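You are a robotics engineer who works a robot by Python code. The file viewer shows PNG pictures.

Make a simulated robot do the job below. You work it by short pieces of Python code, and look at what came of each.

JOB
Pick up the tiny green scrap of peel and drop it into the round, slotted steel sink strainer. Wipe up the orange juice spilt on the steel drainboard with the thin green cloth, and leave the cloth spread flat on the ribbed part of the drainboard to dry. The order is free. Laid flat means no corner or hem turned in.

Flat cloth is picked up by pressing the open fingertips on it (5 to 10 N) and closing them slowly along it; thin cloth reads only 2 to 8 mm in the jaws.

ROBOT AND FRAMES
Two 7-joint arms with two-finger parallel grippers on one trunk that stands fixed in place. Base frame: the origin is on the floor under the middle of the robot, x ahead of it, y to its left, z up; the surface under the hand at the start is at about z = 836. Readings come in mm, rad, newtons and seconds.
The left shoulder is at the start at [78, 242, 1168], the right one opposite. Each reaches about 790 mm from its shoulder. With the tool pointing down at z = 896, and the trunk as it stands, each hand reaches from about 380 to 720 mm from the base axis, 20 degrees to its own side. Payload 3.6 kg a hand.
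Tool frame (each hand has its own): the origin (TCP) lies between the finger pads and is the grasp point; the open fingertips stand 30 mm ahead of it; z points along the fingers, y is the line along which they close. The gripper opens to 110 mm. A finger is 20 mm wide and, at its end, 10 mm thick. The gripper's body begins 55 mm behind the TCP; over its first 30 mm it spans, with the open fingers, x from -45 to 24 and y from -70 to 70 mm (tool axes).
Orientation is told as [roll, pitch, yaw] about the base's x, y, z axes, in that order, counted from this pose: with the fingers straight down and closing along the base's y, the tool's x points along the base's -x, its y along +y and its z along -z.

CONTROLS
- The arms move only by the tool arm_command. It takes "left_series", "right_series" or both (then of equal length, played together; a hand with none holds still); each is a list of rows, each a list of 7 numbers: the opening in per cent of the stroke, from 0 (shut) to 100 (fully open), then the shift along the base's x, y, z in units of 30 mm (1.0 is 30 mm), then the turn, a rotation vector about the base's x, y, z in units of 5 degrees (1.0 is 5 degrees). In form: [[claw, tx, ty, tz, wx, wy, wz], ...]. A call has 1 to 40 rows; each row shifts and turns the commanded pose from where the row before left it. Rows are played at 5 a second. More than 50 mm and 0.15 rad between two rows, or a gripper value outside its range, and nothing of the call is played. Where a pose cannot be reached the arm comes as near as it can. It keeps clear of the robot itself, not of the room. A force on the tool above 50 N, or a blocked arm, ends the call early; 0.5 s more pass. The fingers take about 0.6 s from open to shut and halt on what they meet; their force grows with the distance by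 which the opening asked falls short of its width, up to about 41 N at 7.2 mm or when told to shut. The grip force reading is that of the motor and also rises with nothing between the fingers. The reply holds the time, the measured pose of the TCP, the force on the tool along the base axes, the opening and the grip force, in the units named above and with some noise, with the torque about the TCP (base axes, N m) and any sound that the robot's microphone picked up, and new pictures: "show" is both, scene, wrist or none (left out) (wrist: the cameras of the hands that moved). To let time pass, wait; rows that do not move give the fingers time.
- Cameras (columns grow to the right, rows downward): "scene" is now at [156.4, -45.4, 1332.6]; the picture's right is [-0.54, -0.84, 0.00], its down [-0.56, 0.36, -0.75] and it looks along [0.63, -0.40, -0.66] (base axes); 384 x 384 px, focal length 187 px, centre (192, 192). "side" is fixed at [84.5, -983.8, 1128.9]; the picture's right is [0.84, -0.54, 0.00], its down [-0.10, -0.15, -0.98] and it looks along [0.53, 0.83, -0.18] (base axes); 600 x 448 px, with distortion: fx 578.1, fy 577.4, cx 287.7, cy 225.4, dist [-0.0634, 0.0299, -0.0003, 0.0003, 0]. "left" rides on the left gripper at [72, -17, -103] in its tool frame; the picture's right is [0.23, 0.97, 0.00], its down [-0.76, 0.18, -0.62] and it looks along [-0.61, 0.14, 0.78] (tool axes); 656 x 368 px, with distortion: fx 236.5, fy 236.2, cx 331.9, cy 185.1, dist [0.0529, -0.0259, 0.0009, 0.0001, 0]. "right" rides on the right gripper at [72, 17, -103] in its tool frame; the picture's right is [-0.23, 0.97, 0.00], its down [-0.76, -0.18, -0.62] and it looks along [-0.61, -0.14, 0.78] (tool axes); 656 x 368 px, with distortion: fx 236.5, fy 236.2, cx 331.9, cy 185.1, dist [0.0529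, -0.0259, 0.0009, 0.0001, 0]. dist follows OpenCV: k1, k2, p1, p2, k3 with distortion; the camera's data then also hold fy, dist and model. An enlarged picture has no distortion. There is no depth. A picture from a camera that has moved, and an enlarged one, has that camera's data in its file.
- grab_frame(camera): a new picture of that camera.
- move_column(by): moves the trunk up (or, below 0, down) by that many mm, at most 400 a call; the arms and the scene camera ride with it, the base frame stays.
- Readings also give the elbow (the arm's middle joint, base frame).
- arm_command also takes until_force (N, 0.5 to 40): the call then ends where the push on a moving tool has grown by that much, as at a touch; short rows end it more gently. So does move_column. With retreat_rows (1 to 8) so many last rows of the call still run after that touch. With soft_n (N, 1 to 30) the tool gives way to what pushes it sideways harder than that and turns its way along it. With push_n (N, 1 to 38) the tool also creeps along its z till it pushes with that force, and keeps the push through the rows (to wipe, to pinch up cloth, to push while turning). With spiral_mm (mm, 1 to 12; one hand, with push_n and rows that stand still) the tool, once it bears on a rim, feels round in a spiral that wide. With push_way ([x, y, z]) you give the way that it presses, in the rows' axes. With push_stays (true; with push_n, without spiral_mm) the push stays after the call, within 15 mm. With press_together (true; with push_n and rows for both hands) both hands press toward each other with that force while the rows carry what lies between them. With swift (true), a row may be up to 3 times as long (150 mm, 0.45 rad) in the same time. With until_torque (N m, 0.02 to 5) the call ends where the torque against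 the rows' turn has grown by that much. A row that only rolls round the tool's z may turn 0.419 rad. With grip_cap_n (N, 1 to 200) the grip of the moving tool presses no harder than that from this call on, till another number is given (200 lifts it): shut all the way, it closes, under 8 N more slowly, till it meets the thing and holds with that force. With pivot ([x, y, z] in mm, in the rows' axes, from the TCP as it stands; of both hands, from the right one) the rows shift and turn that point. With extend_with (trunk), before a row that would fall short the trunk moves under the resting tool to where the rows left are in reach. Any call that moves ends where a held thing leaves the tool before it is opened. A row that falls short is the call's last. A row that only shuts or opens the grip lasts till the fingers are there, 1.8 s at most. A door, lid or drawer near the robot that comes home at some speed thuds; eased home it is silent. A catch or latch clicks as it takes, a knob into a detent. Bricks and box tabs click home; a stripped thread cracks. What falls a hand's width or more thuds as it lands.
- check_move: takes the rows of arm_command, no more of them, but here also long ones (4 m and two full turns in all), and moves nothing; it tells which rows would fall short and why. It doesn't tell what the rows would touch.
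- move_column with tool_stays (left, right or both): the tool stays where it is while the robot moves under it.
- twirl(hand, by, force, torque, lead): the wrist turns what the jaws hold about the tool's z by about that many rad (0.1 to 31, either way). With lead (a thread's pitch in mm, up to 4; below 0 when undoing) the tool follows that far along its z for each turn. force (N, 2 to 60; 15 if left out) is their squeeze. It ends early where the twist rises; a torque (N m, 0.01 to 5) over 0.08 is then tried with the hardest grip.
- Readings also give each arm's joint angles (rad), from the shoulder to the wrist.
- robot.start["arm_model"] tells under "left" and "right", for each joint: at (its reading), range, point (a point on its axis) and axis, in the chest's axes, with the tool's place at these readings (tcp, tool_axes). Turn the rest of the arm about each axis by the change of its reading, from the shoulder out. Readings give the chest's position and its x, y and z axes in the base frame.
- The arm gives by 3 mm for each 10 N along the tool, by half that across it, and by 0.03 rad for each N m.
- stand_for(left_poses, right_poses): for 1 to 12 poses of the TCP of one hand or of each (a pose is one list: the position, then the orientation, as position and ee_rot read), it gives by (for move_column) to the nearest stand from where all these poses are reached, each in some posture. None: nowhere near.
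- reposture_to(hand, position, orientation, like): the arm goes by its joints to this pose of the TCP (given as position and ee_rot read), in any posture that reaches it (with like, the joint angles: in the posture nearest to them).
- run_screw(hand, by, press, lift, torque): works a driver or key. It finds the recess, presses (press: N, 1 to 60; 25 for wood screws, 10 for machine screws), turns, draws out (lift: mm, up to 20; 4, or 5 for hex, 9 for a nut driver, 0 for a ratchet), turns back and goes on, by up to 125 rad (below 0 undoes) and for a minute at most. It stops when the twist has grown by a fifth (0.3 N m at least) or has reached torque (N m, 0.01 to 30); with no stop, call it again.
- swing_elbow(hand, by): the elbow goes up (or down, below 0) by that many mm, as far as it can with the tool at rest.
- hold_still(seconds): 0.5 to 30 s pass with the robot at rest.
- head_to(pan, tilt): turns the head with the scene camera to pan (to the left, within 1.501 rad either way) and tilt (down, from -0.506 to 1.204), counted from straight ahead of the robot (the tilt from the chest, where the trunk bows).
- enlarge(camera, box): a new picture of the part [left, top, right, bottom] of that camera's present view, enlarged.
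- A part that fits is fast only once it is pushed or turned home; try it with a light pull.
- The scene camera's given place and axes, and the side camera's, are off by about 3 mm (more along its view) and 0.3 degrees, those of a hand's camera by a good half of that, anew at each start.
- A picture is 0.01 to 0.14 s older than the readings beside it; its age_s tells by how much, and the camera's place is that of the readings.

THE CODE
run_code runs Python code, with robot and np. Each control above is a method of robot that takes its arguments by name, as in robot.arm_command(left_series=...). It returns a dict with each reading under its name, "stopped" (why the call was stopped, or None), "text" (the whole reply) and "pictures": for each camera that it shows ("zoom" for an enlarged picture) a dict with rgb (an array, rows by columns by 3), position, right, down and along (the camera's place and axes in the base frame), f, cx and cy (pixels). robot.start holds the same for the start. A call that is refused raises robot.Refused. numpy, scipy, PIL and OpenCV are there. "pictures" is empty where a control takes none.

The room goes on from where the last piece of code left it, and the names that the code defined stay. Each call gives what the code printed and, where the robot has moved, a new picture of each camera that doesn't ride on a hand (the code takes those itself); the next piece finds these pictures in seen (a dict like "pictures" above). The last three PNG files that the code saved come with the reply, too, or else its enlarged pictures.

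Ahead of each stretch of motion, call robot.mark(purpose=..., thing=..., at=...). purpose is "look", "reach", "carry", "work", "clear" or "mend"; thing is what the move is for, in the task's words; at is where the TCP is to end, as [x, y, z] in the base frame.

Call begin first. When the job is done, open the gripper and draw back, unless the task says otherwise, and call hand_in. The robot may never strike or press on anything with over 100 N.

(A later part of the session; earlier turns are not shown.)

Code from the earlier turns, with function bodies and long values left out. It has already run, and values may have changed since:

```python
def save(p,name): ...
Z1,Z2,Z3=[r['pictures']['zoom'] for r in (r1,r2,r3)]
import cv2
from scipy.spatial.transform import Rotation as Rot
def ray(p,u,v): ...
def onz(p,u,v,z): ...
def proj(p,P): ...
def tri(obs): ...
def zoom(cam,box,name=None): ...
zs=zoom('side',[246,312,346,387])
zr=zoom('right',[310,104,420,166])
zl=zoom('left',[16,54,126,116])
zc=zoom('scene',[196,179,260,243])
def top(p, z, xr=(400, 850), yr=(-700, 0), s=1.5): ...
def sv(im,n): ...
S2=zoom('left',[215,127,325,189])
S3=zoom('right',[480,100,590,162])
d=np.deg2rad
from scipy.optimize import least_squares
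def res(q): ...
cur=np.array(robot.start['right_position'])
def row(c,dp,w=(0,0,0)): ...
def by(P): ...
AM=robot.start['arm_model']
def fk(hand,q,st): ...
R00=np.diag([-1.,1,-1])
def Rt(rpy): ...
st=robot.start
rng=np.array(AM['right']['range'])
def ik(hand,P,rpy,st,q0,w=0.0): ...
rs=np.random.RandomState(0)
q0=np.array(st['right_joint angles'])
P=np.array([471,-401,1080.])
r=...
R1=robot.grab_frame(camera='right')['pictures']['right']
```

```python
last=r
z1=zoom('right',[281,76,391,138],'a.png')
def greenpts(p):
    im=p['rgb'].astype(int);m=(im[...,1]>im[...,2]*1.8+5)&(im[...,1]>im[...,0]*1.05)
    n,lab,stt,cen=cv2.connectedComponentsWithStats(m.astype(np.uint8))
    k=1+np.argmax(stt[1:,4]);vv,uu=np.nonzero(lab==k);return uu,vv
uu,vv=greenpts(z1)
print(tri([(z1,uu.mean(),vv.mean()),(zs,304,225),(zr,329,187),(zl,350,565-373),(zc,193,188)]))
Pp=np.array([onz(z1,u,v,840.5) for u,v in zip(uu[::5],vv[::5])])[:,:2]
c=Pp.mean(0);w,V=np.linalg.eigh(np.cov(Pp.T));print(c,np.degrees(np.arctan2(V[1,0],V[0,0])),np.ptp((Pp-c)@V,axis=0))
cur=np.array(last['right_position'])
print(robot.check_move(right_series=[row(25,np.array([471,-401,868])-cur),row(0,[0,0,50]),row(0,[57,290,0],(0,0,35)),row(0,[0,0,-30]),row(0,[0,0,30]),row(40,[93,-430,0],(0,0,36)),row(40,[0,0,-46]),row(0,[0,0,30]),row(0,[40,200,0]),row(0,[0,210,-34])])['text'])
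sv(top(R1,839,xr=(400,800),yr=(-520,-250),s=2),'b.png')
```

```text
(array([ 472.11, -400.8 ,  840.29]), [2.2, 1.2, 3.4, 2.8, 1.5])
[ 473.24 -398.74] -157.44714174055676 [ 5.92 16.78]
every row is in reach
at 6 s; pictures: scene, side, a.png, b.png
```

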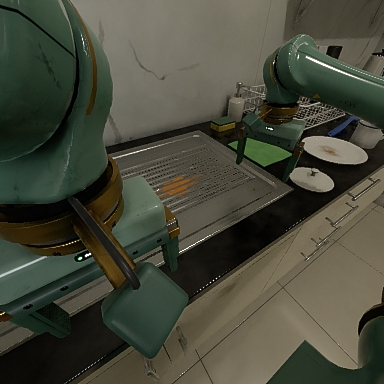

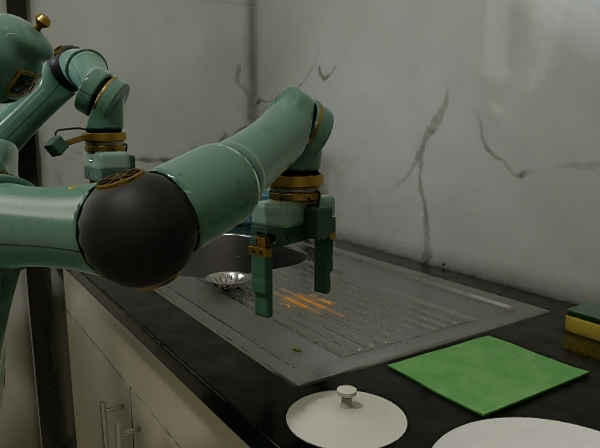

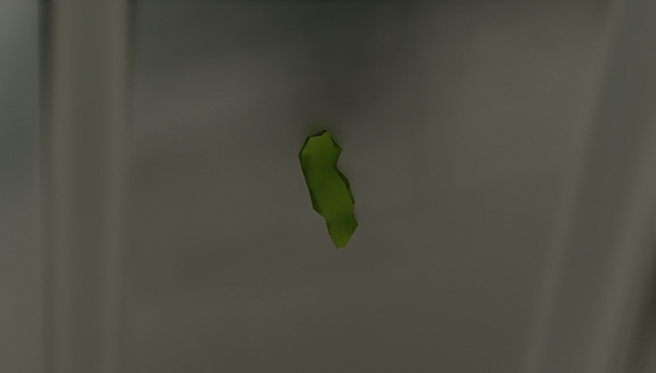

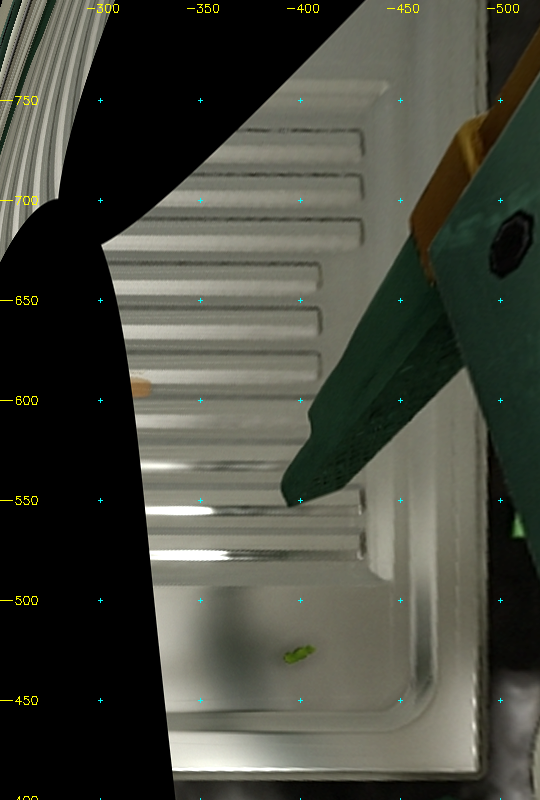

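```python
from scipy.interpolate import PchipInterpolator
def brief(r):
    print('t',r['clock'],'pos',r['right_position'],'rot',np.degrees(r['right_ee_rot']).round(1),'F',r['right_ft_force'],'T',r['right_torque'],'gap',r['right_finger_gap'],'grip',r['right_grasp_force'],'stop',r['stopped'])
    for l in r['text'].split('\n'):
        if not l.startswith(('left_','right_','clock','trunk','chest','head')): print('  >',l)
def path(wps,n,g0=None,ease=True,start=None):
    # wps: (x,y,z,yaw_deg,opening_mm); smooth rows from the present pose
    s=start or last
    p0=np.array(s['right_position']);e0=np.array(s['right_ee_rot'])
    W=np.array([list(p0)+[np.degrees(e0[2]),s['right_finger_gap'] if g0 is None else g0]]+[list(w) for w in wps],float)
    L=np.r_[0,np.cumsum(np.linalg.norm(np.diff(W[:,:3],axis=0),axis=1)+1e-3)];L/=L[-1]
    f=PchipInterpolator(L,W,axis=0)
    t=np.linspace(0,1,n+1)
    if ease: t=0.3*t+0.7*(3*t**2-2*t**3)
    X=f(t);rows=[]
    Rs=[Rot.from_euler('xyz',[e0[0]*(1-tt),e0[1]*(1-tt),d(x[3])]) for tt,x in zip(t,X)]
    for i in range(1,n+1):
        rows.append(row(np.clip(X[i,4]/1.1,0,100),X[i,:3]-X[i-1,:3],np.degrees((Rs[i]*Rs[i-1].inv()).as_rotvec())))
    return rows
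def go(rows,**k):
    global last
    last=robot.arm_command(right_series=rows,**k);brief(last);return last
robot.mark(purpose='reach',thing='green scrap of peel',at=[472.7,-399.8,868.5])
go(path([(472.7,-399.8,877,-68,22)],6))
go([row(20,[0,0,-1.5])]*9,until_force=2.5)
z2=zoom('right',[271,96,401,170],'a.png'); z3=zoom('side',[246,312,346,387],'b.png')
```

```text
t 8.0 pos [474.0, -399.8, 876.0] rot [ -0.2  -0.2 -68.2] F [1.5, 0.3, -0.8] T [0.01, 0.03, 0.0] gap 22.1 grip 0.1 stop None
  > right joints allow a turn about the tool's z of: [0.524, -6.109]
t 10.2 pos [474.9, -398.0, 867.3] rot [ -0.2  -0.2 -68.2] F [0.4, -0.8, 0.2] T [0.02, 0.0, 0.0] gap 22.1 grip 0.0 stop stopped in row 9 (right hand): the force on the tool changed by as much as was asked; the commanded pose now lies on the row's line, as far along as the tool got
  > right joints allow a turn about the tool's z of: [0.524, -5.585]
  > stopped in row 9 (right hand): the force on the tool changed by as much as was asked; the commanded pose now lies on the row's line, as far along as the tool got
at 10 s; pictures: scene, side, a.png, b.png
```

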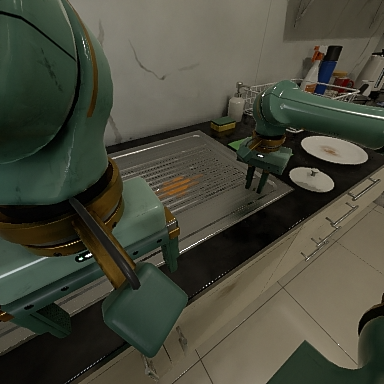

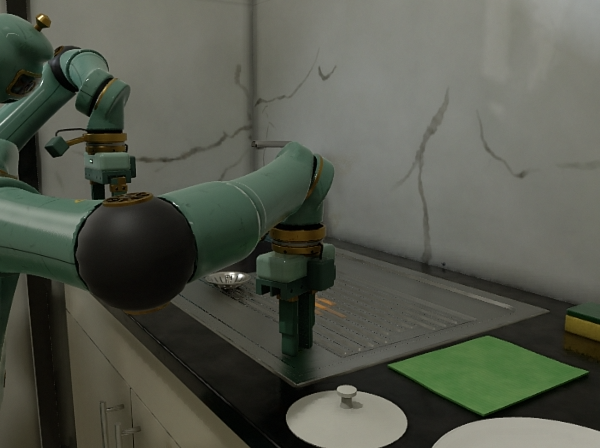

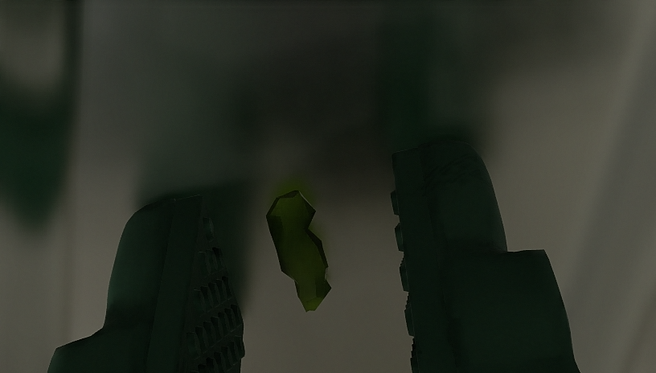

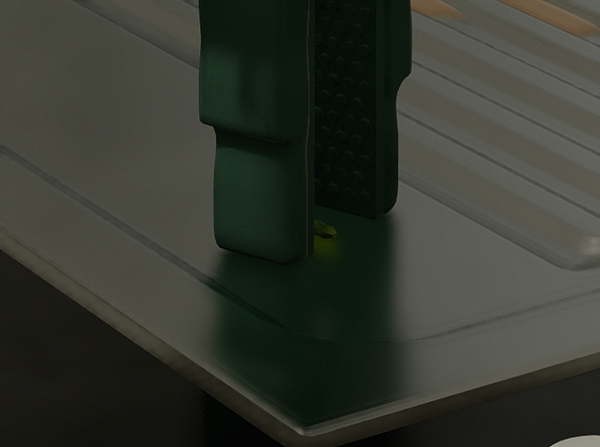

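```python
go([row(0,[0,0,-0.3]),row(0,[0,0,0]),row(0,[0,0,0])],grip_cap_n=7)
z2=zoom('right',[271,96,401,170]); sv(np.clip(z2['rgb']*2.5,0,255).astype(np.uint8),'a.png')
```

```text
t 11.7 pos [474.5, -398.1, 866.8] rot [ -0.1  -0.1 -68.2] F [1.3, 0.8, 1.9] T [0.03, -0.07, -0.02] gap 5.5 grip 5.1 stop None
  > right joints allow a turn about the tool's z of: [0.524, -5.585]
at 12 s; pictures: scene, side, a.png
```

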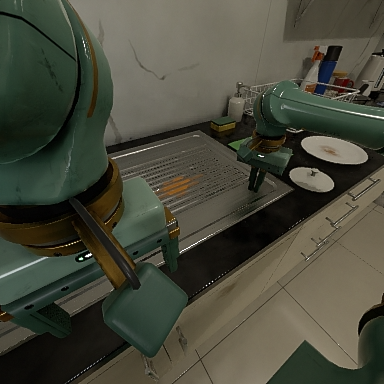

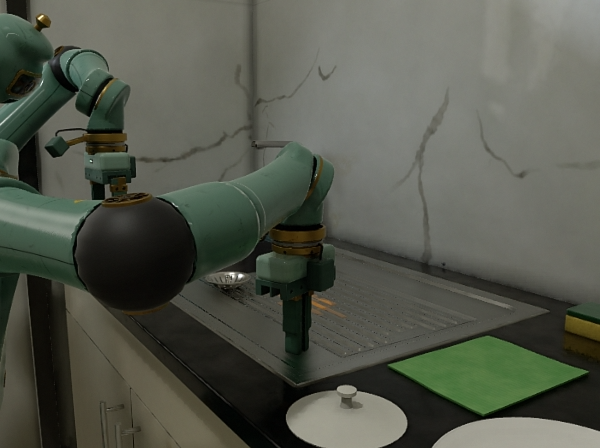

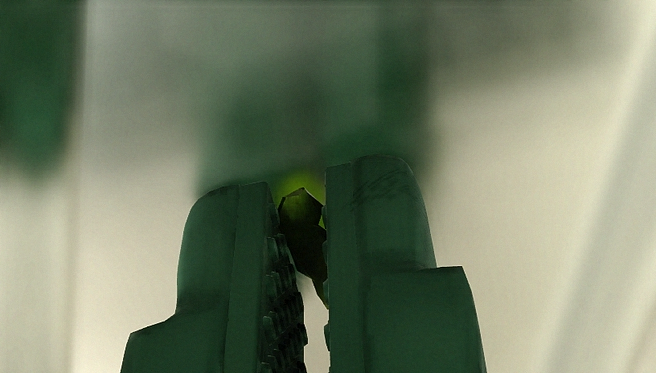

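```python
robot.mark(purpose='carry',thing='green scrap of peel',at=[520,-109,896])
rows=path([(475,-396,882,-67,0),(482,-350,906,-62,0),(514,-150,908,-39,0),(520,-109,897,-35,0)],14,g0=0)
print(robot.check_move(right_series=rows)['text'])
go(rows)
z2=zoom('right',[241,70,431,177]); sv(np.clip(z2['rgb']*1.7,0,255).astype(np.uint8),'a.png')
z3=zoom('side',[178,230,278,305]); sv(np.clip(z3['rgb']*1.7,0,255).astype(np.uint8),'b.png')
R2=robot.grab_frame(camera='right')['pictures']['right']; save(R2,'c.png')
```

```text
every row is in reach
t 15.0 pos [519.6, -109.7, 895.7] rot [  0.    0.1 -34.7] F [0.3, -0.2, 0.2] T [-0.03, -0.02, 0.01] gap 5.5 grip 4.5 stop None
  > right joints allow a turn about the tool's z of: [1.222, -6.109]
at 15 s; pictures: scene, side, a.png, b.png, c.png
```

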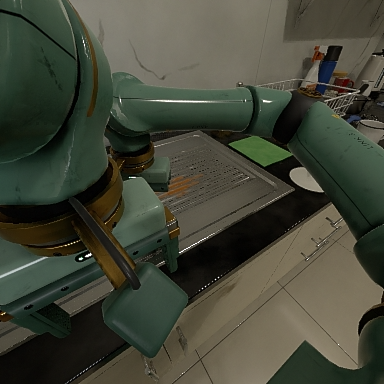

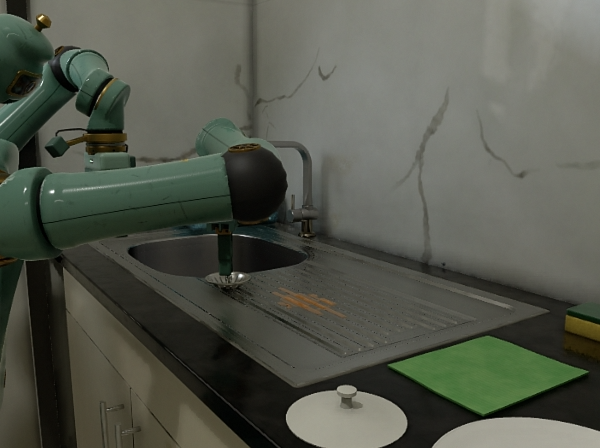

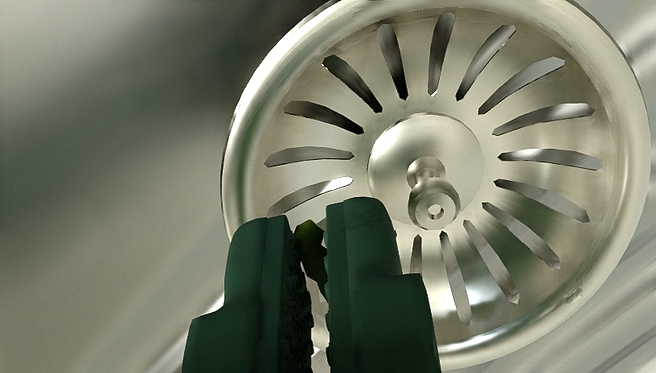

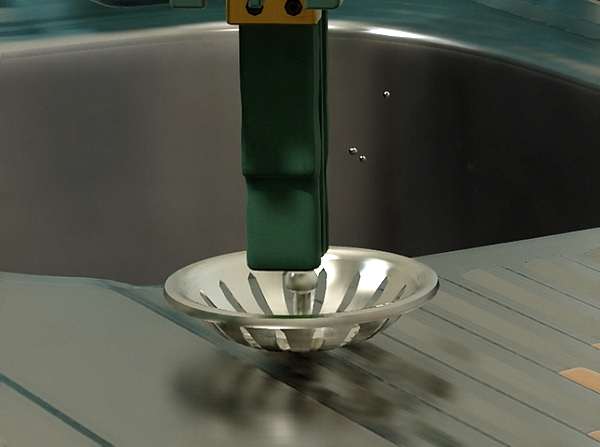

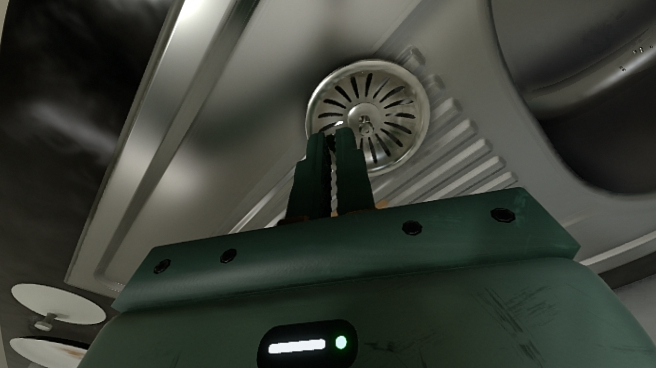

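```python
print(tri([(z2,435,211),(z3,301,273),(S2,327,211),(S3,329,575-373)]))
print(onz(z2,435,211,859.5), onz(z2,426,168,842), onz(z2,315,255,868))
```

```text
(array([531.69, -93.14, 858.07]), [2.5, 0.6, 3.2, 2.6])
[531.09 -90.17 859.5 ] [530.6  -89.48 842.  ] [ 517.73 -108.22  868.  ]
at 15 s; pictures: none, as the robot has not moved
```

```python
robot.mark(purpose='clear',thing='green scrap of peel',at=[521,-107,896])
go([row(9,[1.5,2.5,0]),row(18,[0,0,0]),row(18,[0,0,0])])
z2=zoom('right',[241,70,431,177]); sv(np.clip(z2['rgb']*1.5,0,255).astype(np.uint8),'a.png')
z3=zoom('side',[178,230,278,305]); sv(np.clip(z3['rgb']*1.7,0,255).astype(np.uint8),'b.png')
C1=zoom('scene',[216,110,300,194],'c.png')
```

```text
t 15.6 pos [521.8, -107.9, 895.3] rot [  0.    0.1 -34.7] F [-0.1, -0.5, -0.5] T [0.0, -0.02, -0.02] gap 19.7 grip 0.0 stop None
  > right joints allow a turn about the tool's z of: [1.222, -6.109]
at 16 s; pictures: scene, side, a.png, b.png, c.png
```

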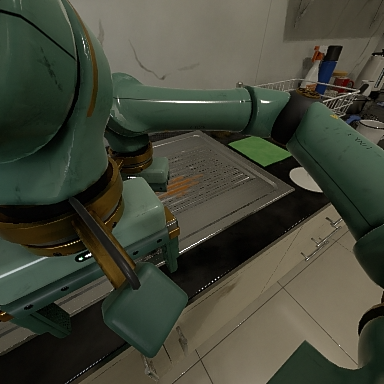

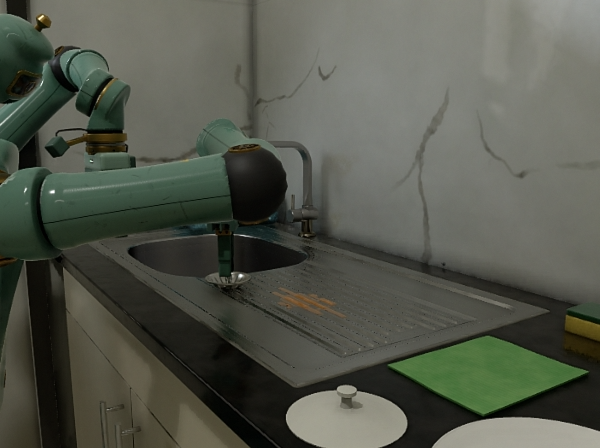

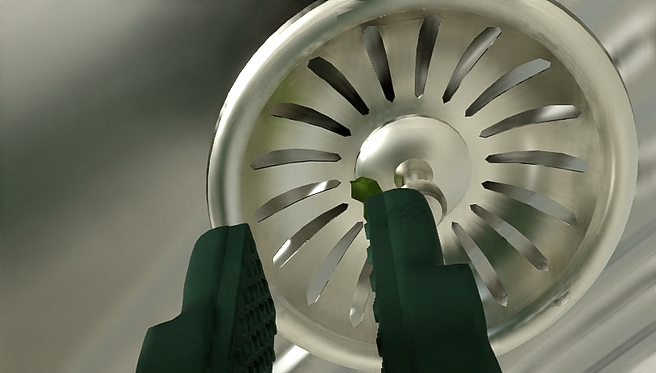

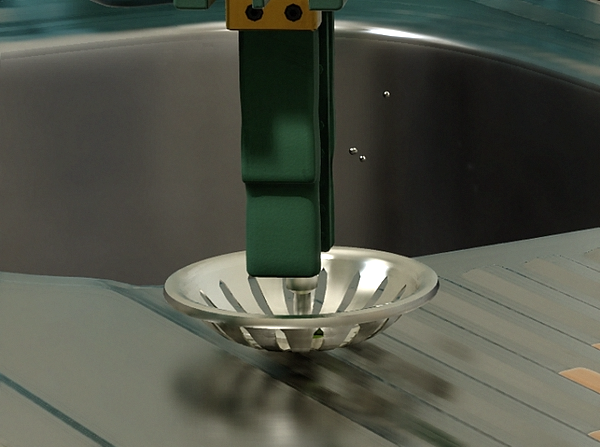

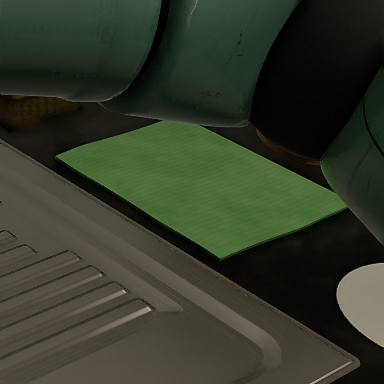

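```python
robot.mark(purpose='reach',thing='thin green cloth',at=[621,-548,871])
rows=path([(524,-116,910,-34,22),(535,-170,922,-30,30),(612,-505,915,-4,48),(621,-548,886,-1,48)],15)
print(robot.check_move(right_series=rows)['text'])
go(rows)
R3=robot.grab_frame(camera='right')['pictures']['right']; save(R3,'a.png')
sv(top(R3,842,xr=(480,780),yr=(-720,-420),s=2),'b.png')
z3=zoom('side',[370,280,600,448]); sv(np.clip(z3['rgb']*1.5,0,255).astype(np.uint8),'c.png')
print(last['right_elbow'],last['right_joint angles'])
```

```text
every row is in reach
t 19.2 pos [620.5, -548.0, 886.5] rot [ 0.2 -0.2 -1.1] F [-0.2, -0.2, 1.3] T [0.0, 0.0, 0.0] gap 46.6 grip 0.0 stop None
  > right joints allow a turn about the tool's z of: [2.443, -3.84]
[348.0, -468.7, 1003.7] [1.775, 0.909, -0.962, 0.82, 2.051, -2.377, 0.735]
at 19 s; pictures: scene, side, a.png, b.png, c.png
```

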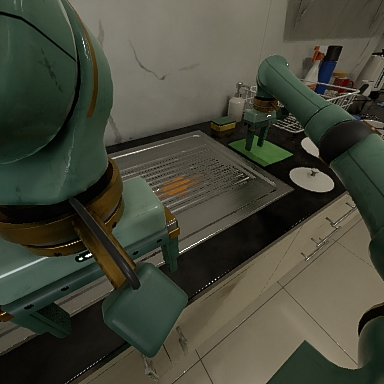

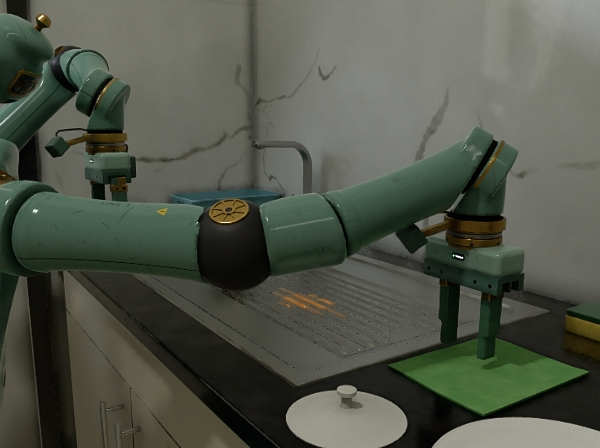

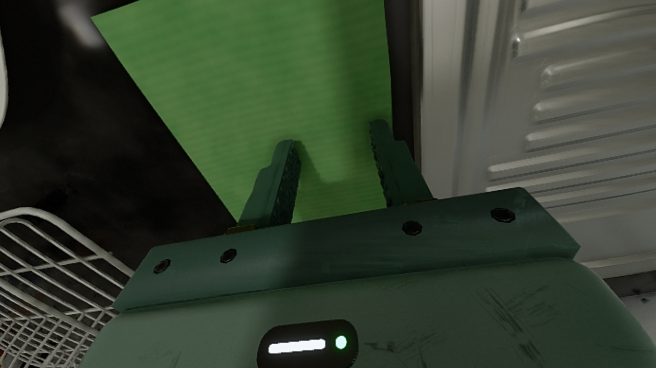

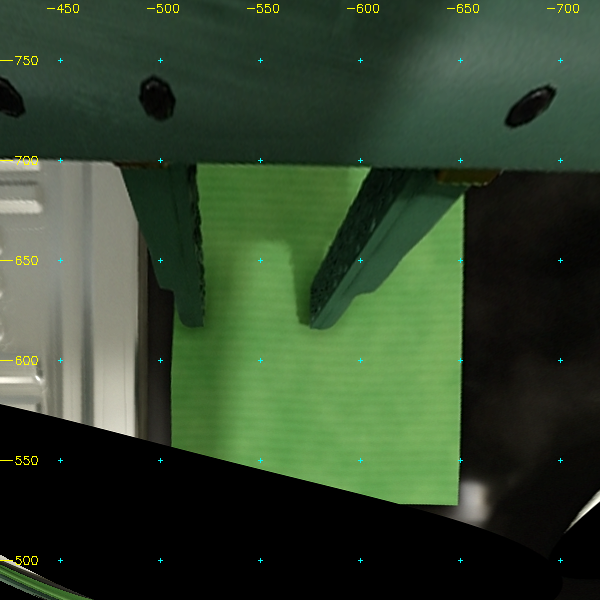

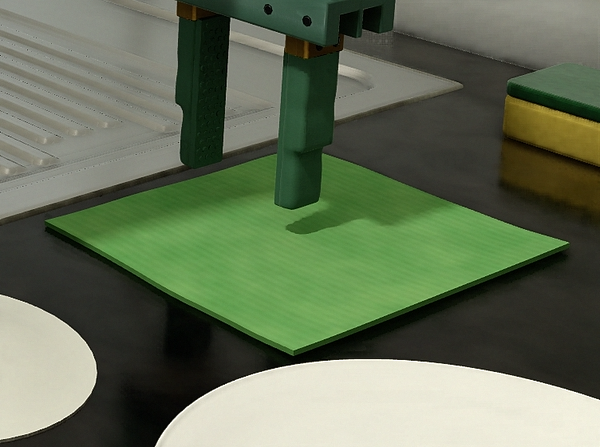

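```python
go([row(43.6,[0,0,-3])]*7,until_force=4)
gs=[43.6,43.6,39,34,29,24,19,14,9,4,0,0]
go([row(g,[0,0,0]) for g in gs],push_n=7,grip_cap_n=25)
def look():
    global RR,ZZ,SS
    RR=robot.grab_frame(camera='right')['pictures']['right']; sv(np.clip(RR['rgb']*1.3,0,255).astype(np.uint8),'a.png')
    P=np.array(last['right_position']);P[2]=850
    u,v=proj(robot.start['pictures']['side'],P)[0]
    u=np.clip(u,115,485);v=np.clip(v,86,362)
    ZZ=zoom('side',[u-115,v-86,u+115,v+86]); sv(np.clip(ZZ['rgb']*1.5,0,255).astype(np.uint8),'b.png')
    sc=robot.grab_frame(camera='scene')['pictures']['scene']
    u,v=proj(sc,P)[0]
    SS=zoom('scene',[u-55,v-55,u+55,v+55]); sv(cv2.resize(np.clip(SS['rgb']*1.5,0,255).astype(np.uint8),None,fx=1.5,fy=1.5),'c.png')
look()
```

```text
t 21.1 pos [620.3, -548.6, 873.6] rot [ 0.1 -0.2 -1.2] F [-0.1, -0.2, 1.7] T [-0.03, -0.01, 0.01] gap 46.6 grip 0.1 stop stopped in row 7 (right hand): the force on the tool changed by as much as was asked; the commanded pose now lies on the row's line, as far along as the tool got
  > right joints allow a turn about the tool's z of: [2.443, -3.84]
  > stopped in row 7 (right hand): the force on the tool changed by as much as was asked; the commanded pose now lies on the row's line, as far along as the tool got
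t 23.8 pos [619.8, -548.2, 873.2] rot [ 0.2 -0.2 -1.1] F [0.7, -1.0, 7.7] T [0.03, 0.03, 0.02] gap 5.0 grip 26.6 stop None
  > right joints allow a turn about the tool's z of: [2.443, -3.84]
at 24 s; pictures: scene, side, a.png, b.png, c.png
```

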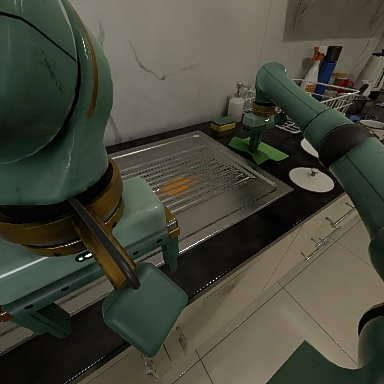

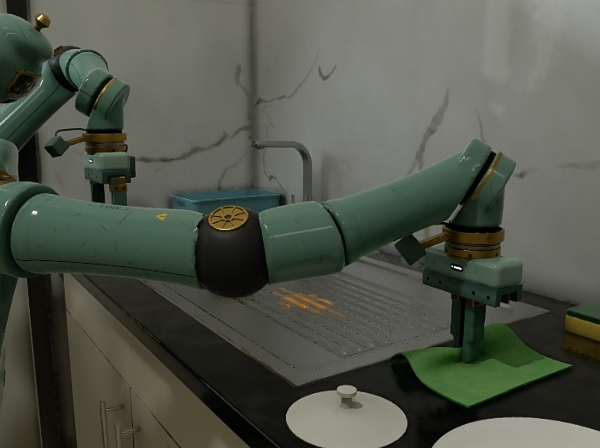

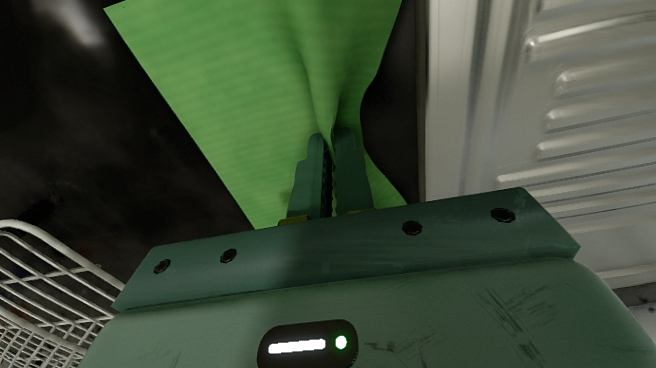

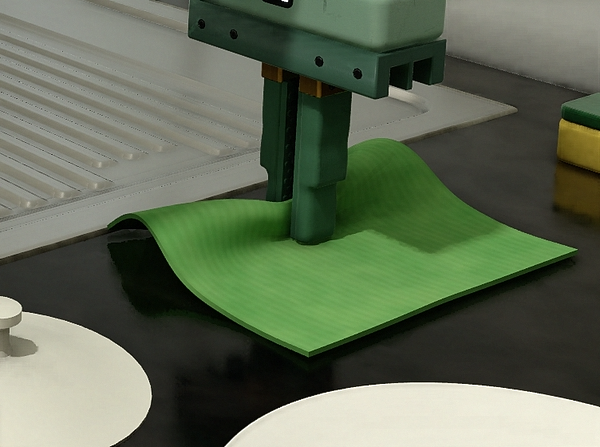

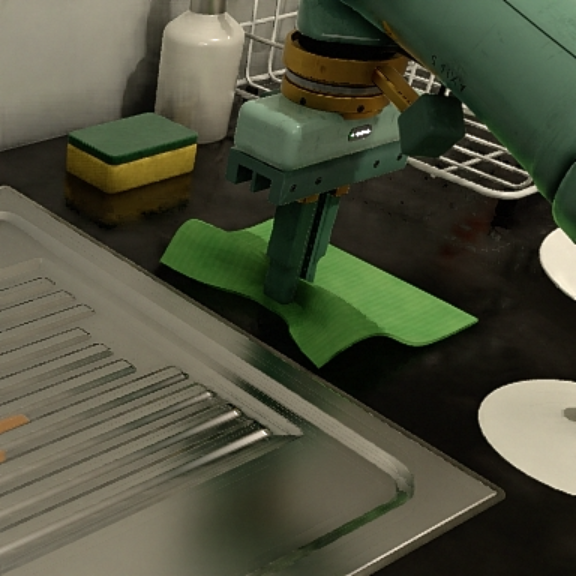

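```python
robot.mark(purpose='carry',thing='thin green cloth',at=[610,-345,870])
rows=path([(620,-544,895,-1,0),(619,-510,915,-1,0),(613,-400,912,0,0),(610,-345,892,0,0)],13,g0=0)
go(rows)
look()
```

```text
t 26.8 pos [612.4, -345.8, 888.9] rot [-0.1  0.1 -0.1] F [0.6, 0.1, -0.8] T [-0.01, -0.05, -0.04] gap 4.7 grip 26.5 stop None
  > right joints allow a turn about the tool's z of: [1.745, -4.712]
at 27 s; pictures: scene, side, a.png, b.png, c.png
```

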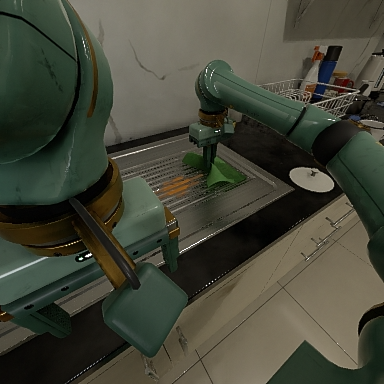

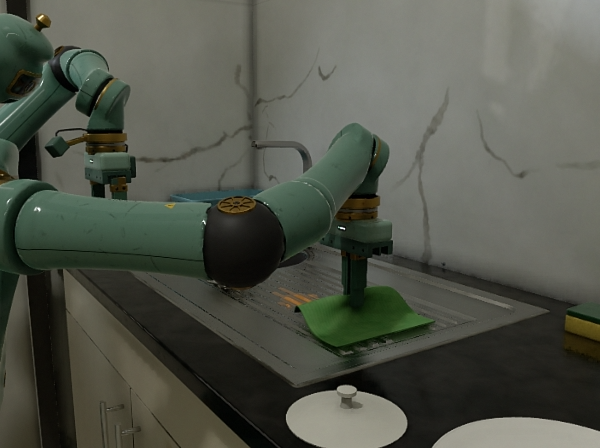

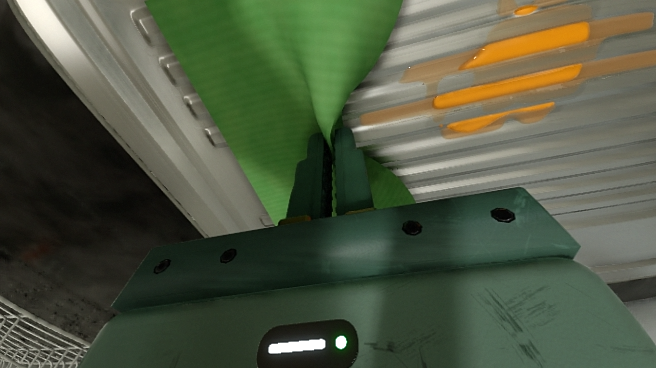

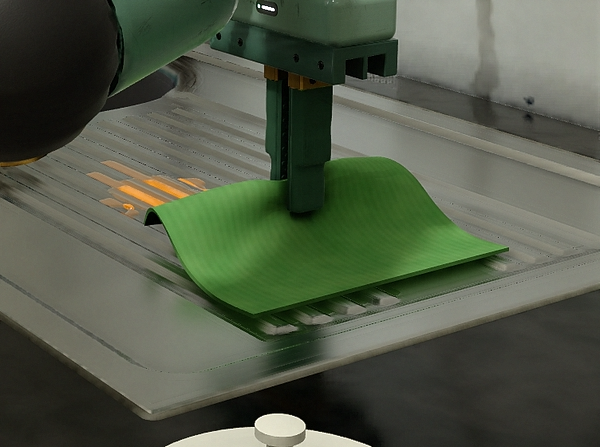

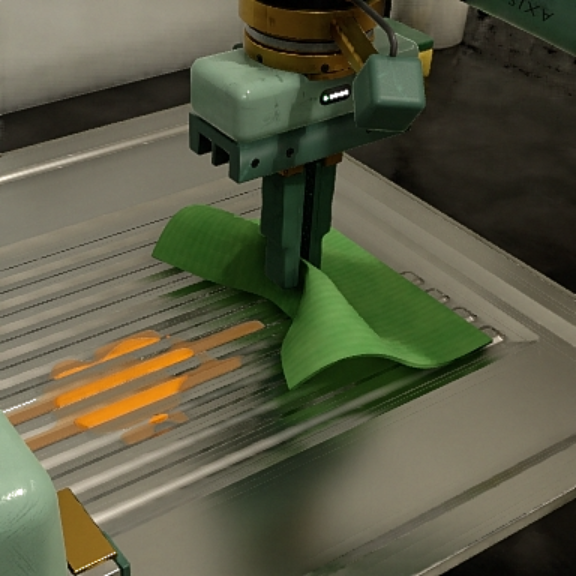

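```python
J0=RR
sv(top(RR,835,xr=(500,720),yr=(-420,-100),s=3),'a.png')
sv(top(Z2,835,xr=(500,720),yr=(-420,-100),s=3),'b.png')
```

```text
at 27 s; pictures: a.png, b.png
```

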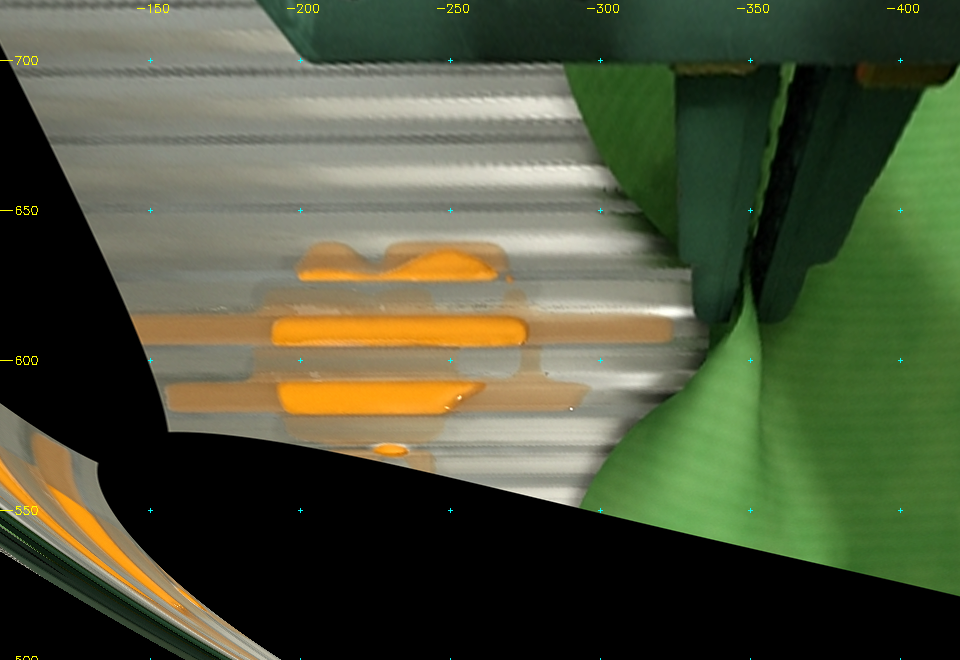

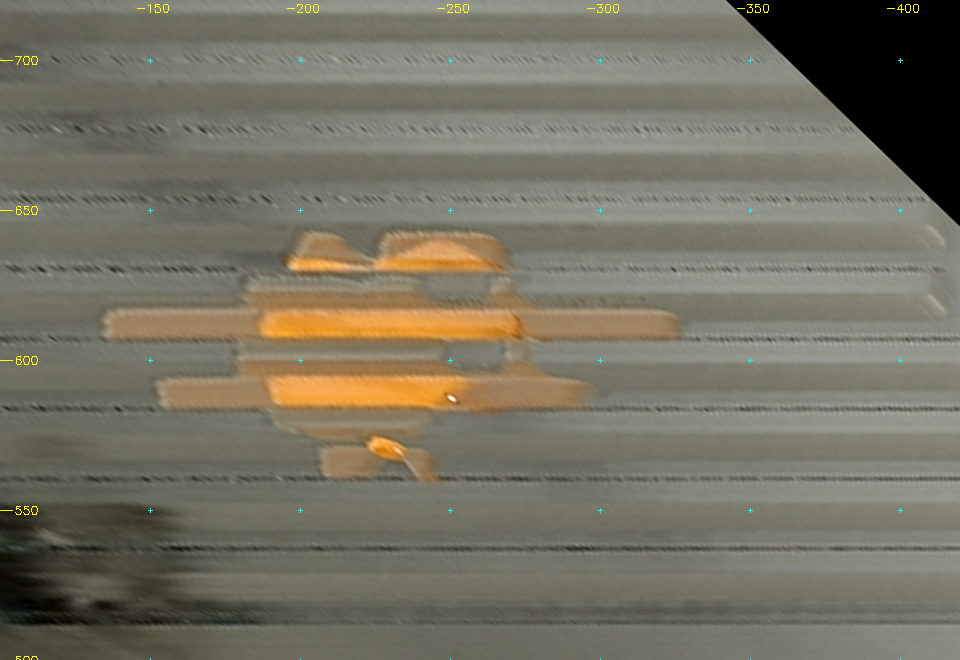

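```python
robot.mark(purpose='work',thing='orange juice on the drainboard',at=[610,-185,870])
go([row(0,[-0.3,0.6,-3.2])]*8,until_force=4)
z=last['right_position'][2]
go(path([(610,-250,z,0,0),(610,-185,z,15,0)],18,g0=0),push_n=6)
look()
```

```text
t 29.1 pos [608.4, -340.5, 869.1] rot [ 0.1  0.  -0.1] F [0.1, 0.6, 1.2] T [0.06, -0.01, -0.04] gap 4.7 grip 26.4 stop stopped in row 8 (right hand): the force on the tool changed by as much as was asked; the commanded pose now lies on the row's line, as far along as the tool got
  > right joints allow a turn about the tool's z of: [1.745, -4.712]
  > stopped in row 8 (right hand): the force on the tool changed by as much as was asked; the commanded pose now lies on the row's line, as far along as the tool got
t 33.1 pos [609.2, -186.2, 868.3] rot [-0.3 -0.1 14.7] F [-0.4, -2.7, 5.3] T [-0.05, 0.0, -0.06] gap 4.7 grip 26.9 stop None
  > right joints allow a turn about the tool's z of: [2.269, -4.887]
at 33 s; pictures: scene, side, a.png, b.png, c.png
```

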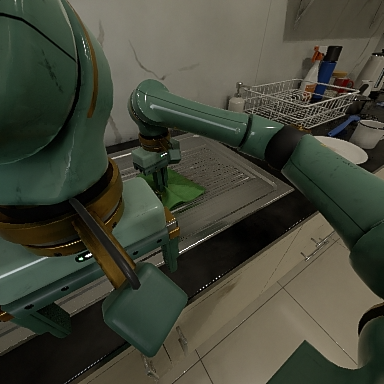

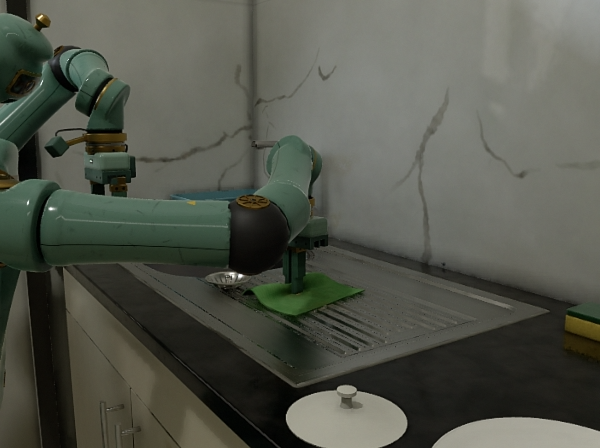

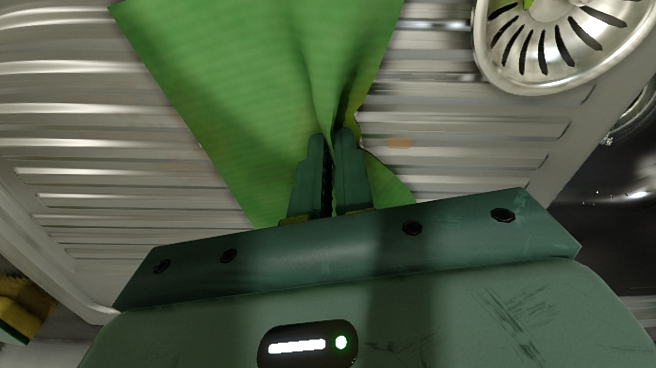

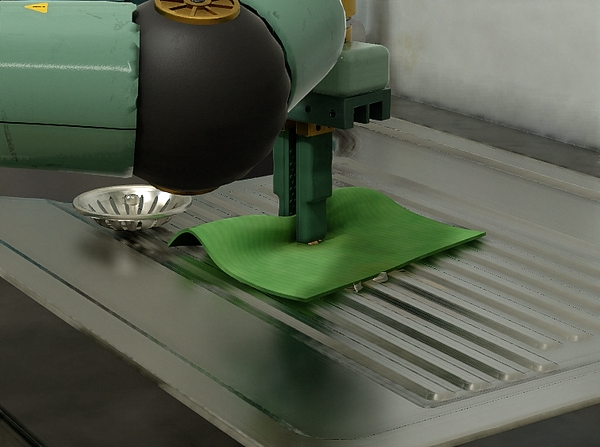

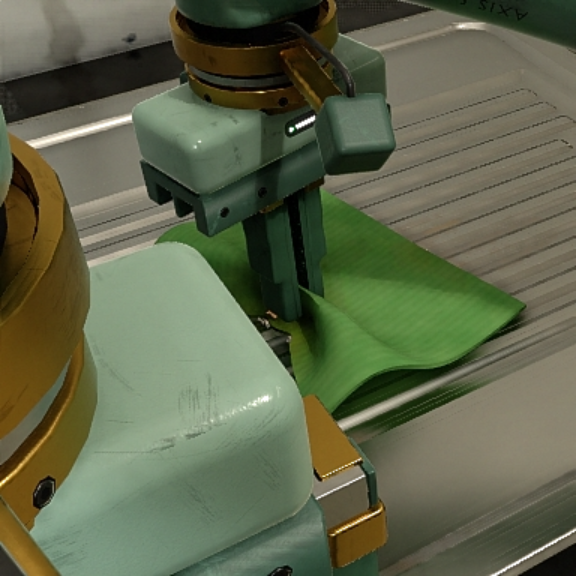

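```python
print(last['right_elbow'],last['right_joint angles'])
sv((top(RR,836,xr=(500,720),yr=(-400,-80),s=3)/1.3).astype(np.uint8),'a.png')
z3=zoom('side',[262,268,362,343]); sv(np.clip(z3['rgb']*1.7,0,255).astype(np.uint8),'b.png')
z4=zoom('right',[300,90,440,170]); sv(np.clip(z4['rgb']*1.4,0,255).astype(np.uint8),'c.png')
print('corner',onz(ZZ,167,245,839),onz(ZZ,305,298,842),onz(ZZ,486,233,842),onz(ZZ,358,288,836),onz(ZZ,382,278,836))
```

```text
[412.8, -387.5, 992.1] [1.792, 0.574, -1.258, 1.511, 2.285, -2.288, 1.482]
corner [ 528.53 -149.02  839.  ] [ 542.   -292.96  842.  ] [ 715.94 -249.02  842.  ] [ 588.63 -280.63  836.  ] [ 612.17 -273.13  836.  ]
at 33 s; pictures: a.png, b.png, c.png
```

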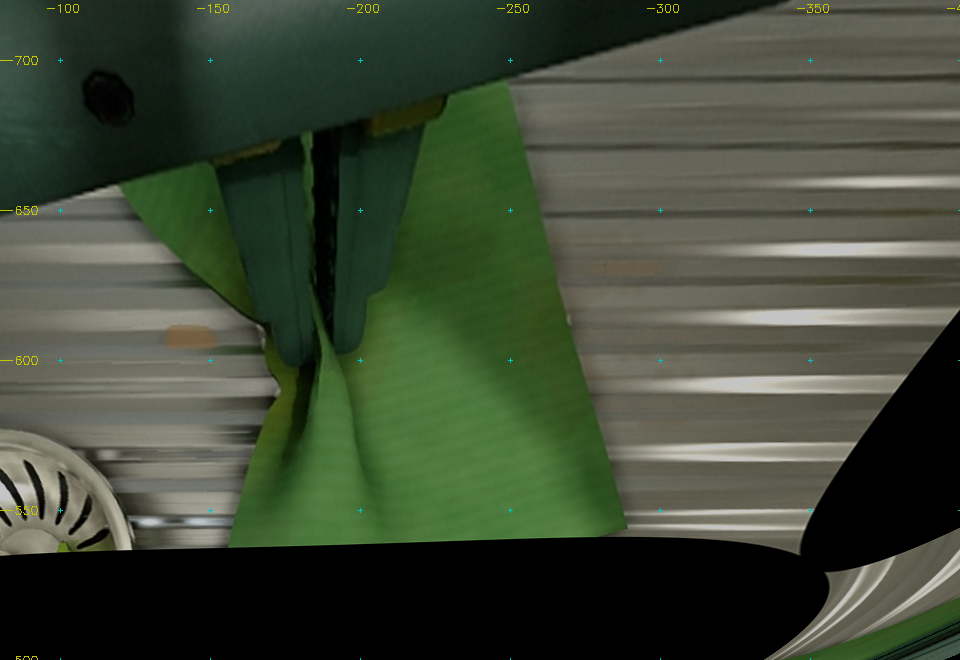

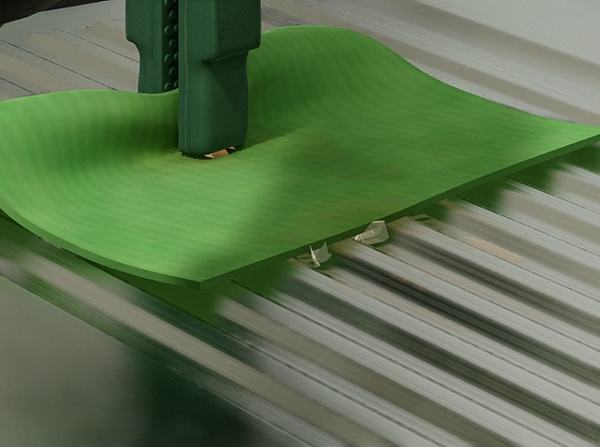

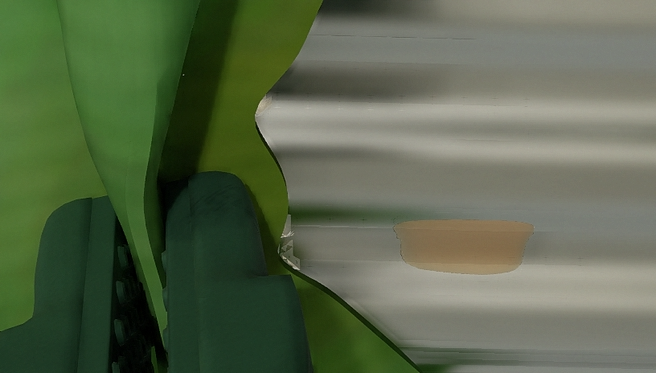

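```python
robot.mark(purpose='work',thing='orange juice on the drainboard',at=[630,-325,868])
z=last['right_position'][2]
rows=path([(610,-160,z,35,0),(612,-141,z,50,0),(622,-136,z,50,0),(631,-150,z,40,0),(632,-200,z,10,0),(632,-260,z,0,0),(630,-325,z,0,0)],32,g0=0)
print(np.abs(np.array(rows))[:,1:].max(0),robot.check_move(right_series=rows)['text'])
go(rows,push_n=6)
look()
sv((top(RR,836,xr=(500,720),yr=(-400,-80),s=3)).astype(np.uint8),'a.png')
z3=zoom('side',[222,250,362,355]); sv(np.clip(z3['rgb']*1.7,0,255).astype(np.uint8),'b.png')
```

```text
[0.27 0.36 0.   0.   0.   1.53] every row is in reach
t 39.8 pos [631.8, -321.5, 867.4] rot [0.1 0.1 0.5] F [-0.3, 0.7, 6.0] T [0.04, 0.02, 0.02] gap 4.8 grip 25.5 stop None
  > right joints allow a turn about the tool's z of: [1.92, -4.712]
at 40 s; pictures: scene, side, c.png, a.png, b.png
```

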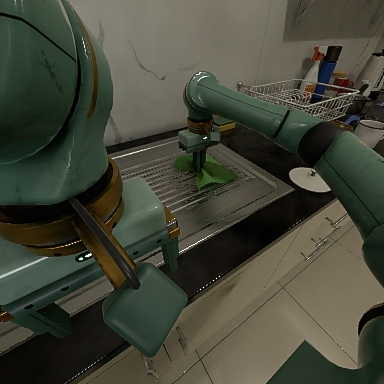

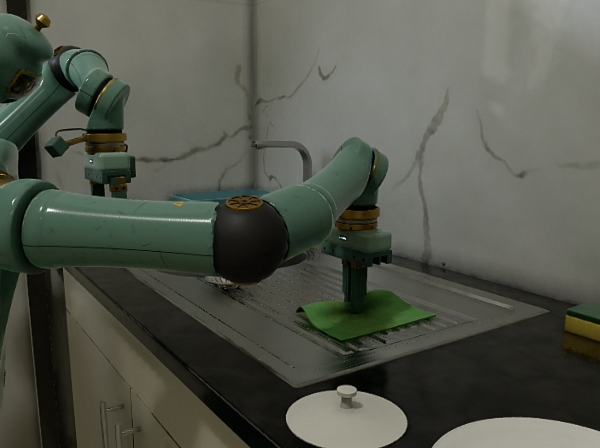

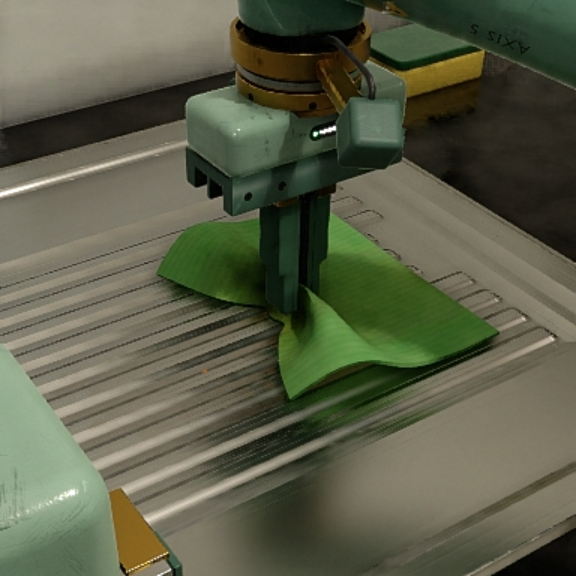

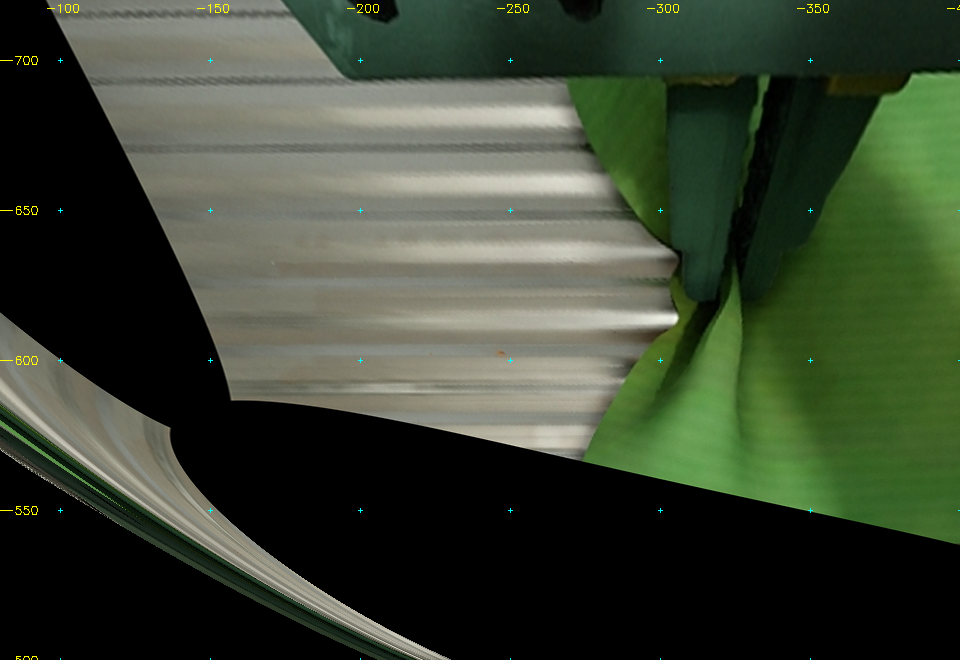

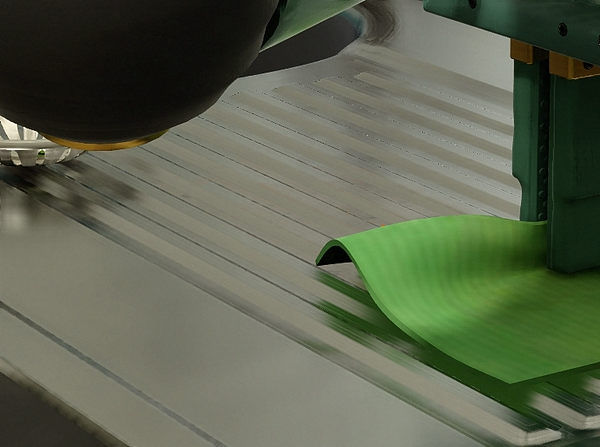

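```python
def boost(p,k=4,g=1.4):
    im=cv2.GaussianBlur(p['rgb'].astype(np.float32),(0,0),1.0)
    grey=im.mean(2,keepdims=True)
    m=(np.abs(im-grey).max(2)<0.2*grey[...,0])&(grey[...,0]>50)
    wb=np.median(im[m]/grey[m],axis=0);im=im/wb;grey=im.mean(2,keepdims=True)
    return np.clip((grey+(im-grey)*k)*g,0,255).astype(np.uint8)
A=zoom('right',[340,0,656,177]);sv(np.vstack([np.clip(A['rgb']*1.4,0,255).astype(np.uint8),boost(A)]),'a.png')
B=zoom('side',[250,258,350,333]);sv(np.vstack([np.clip(B['rgb']*1.8,0,255).astype(np.uint8),boost(B,g=1.8)]),'b.png')
C=zoom('scene',[138,154,202,218]);sv(cv2.resize(np.hstack([np.clip(C['rgb']*1.5,0,255).astype(np.uint8),boost(C)]),None,fx=1.5,fy=1.5),'c.png')
```

```text
at 40 s; pictures: a.png, b.png, c.png
```

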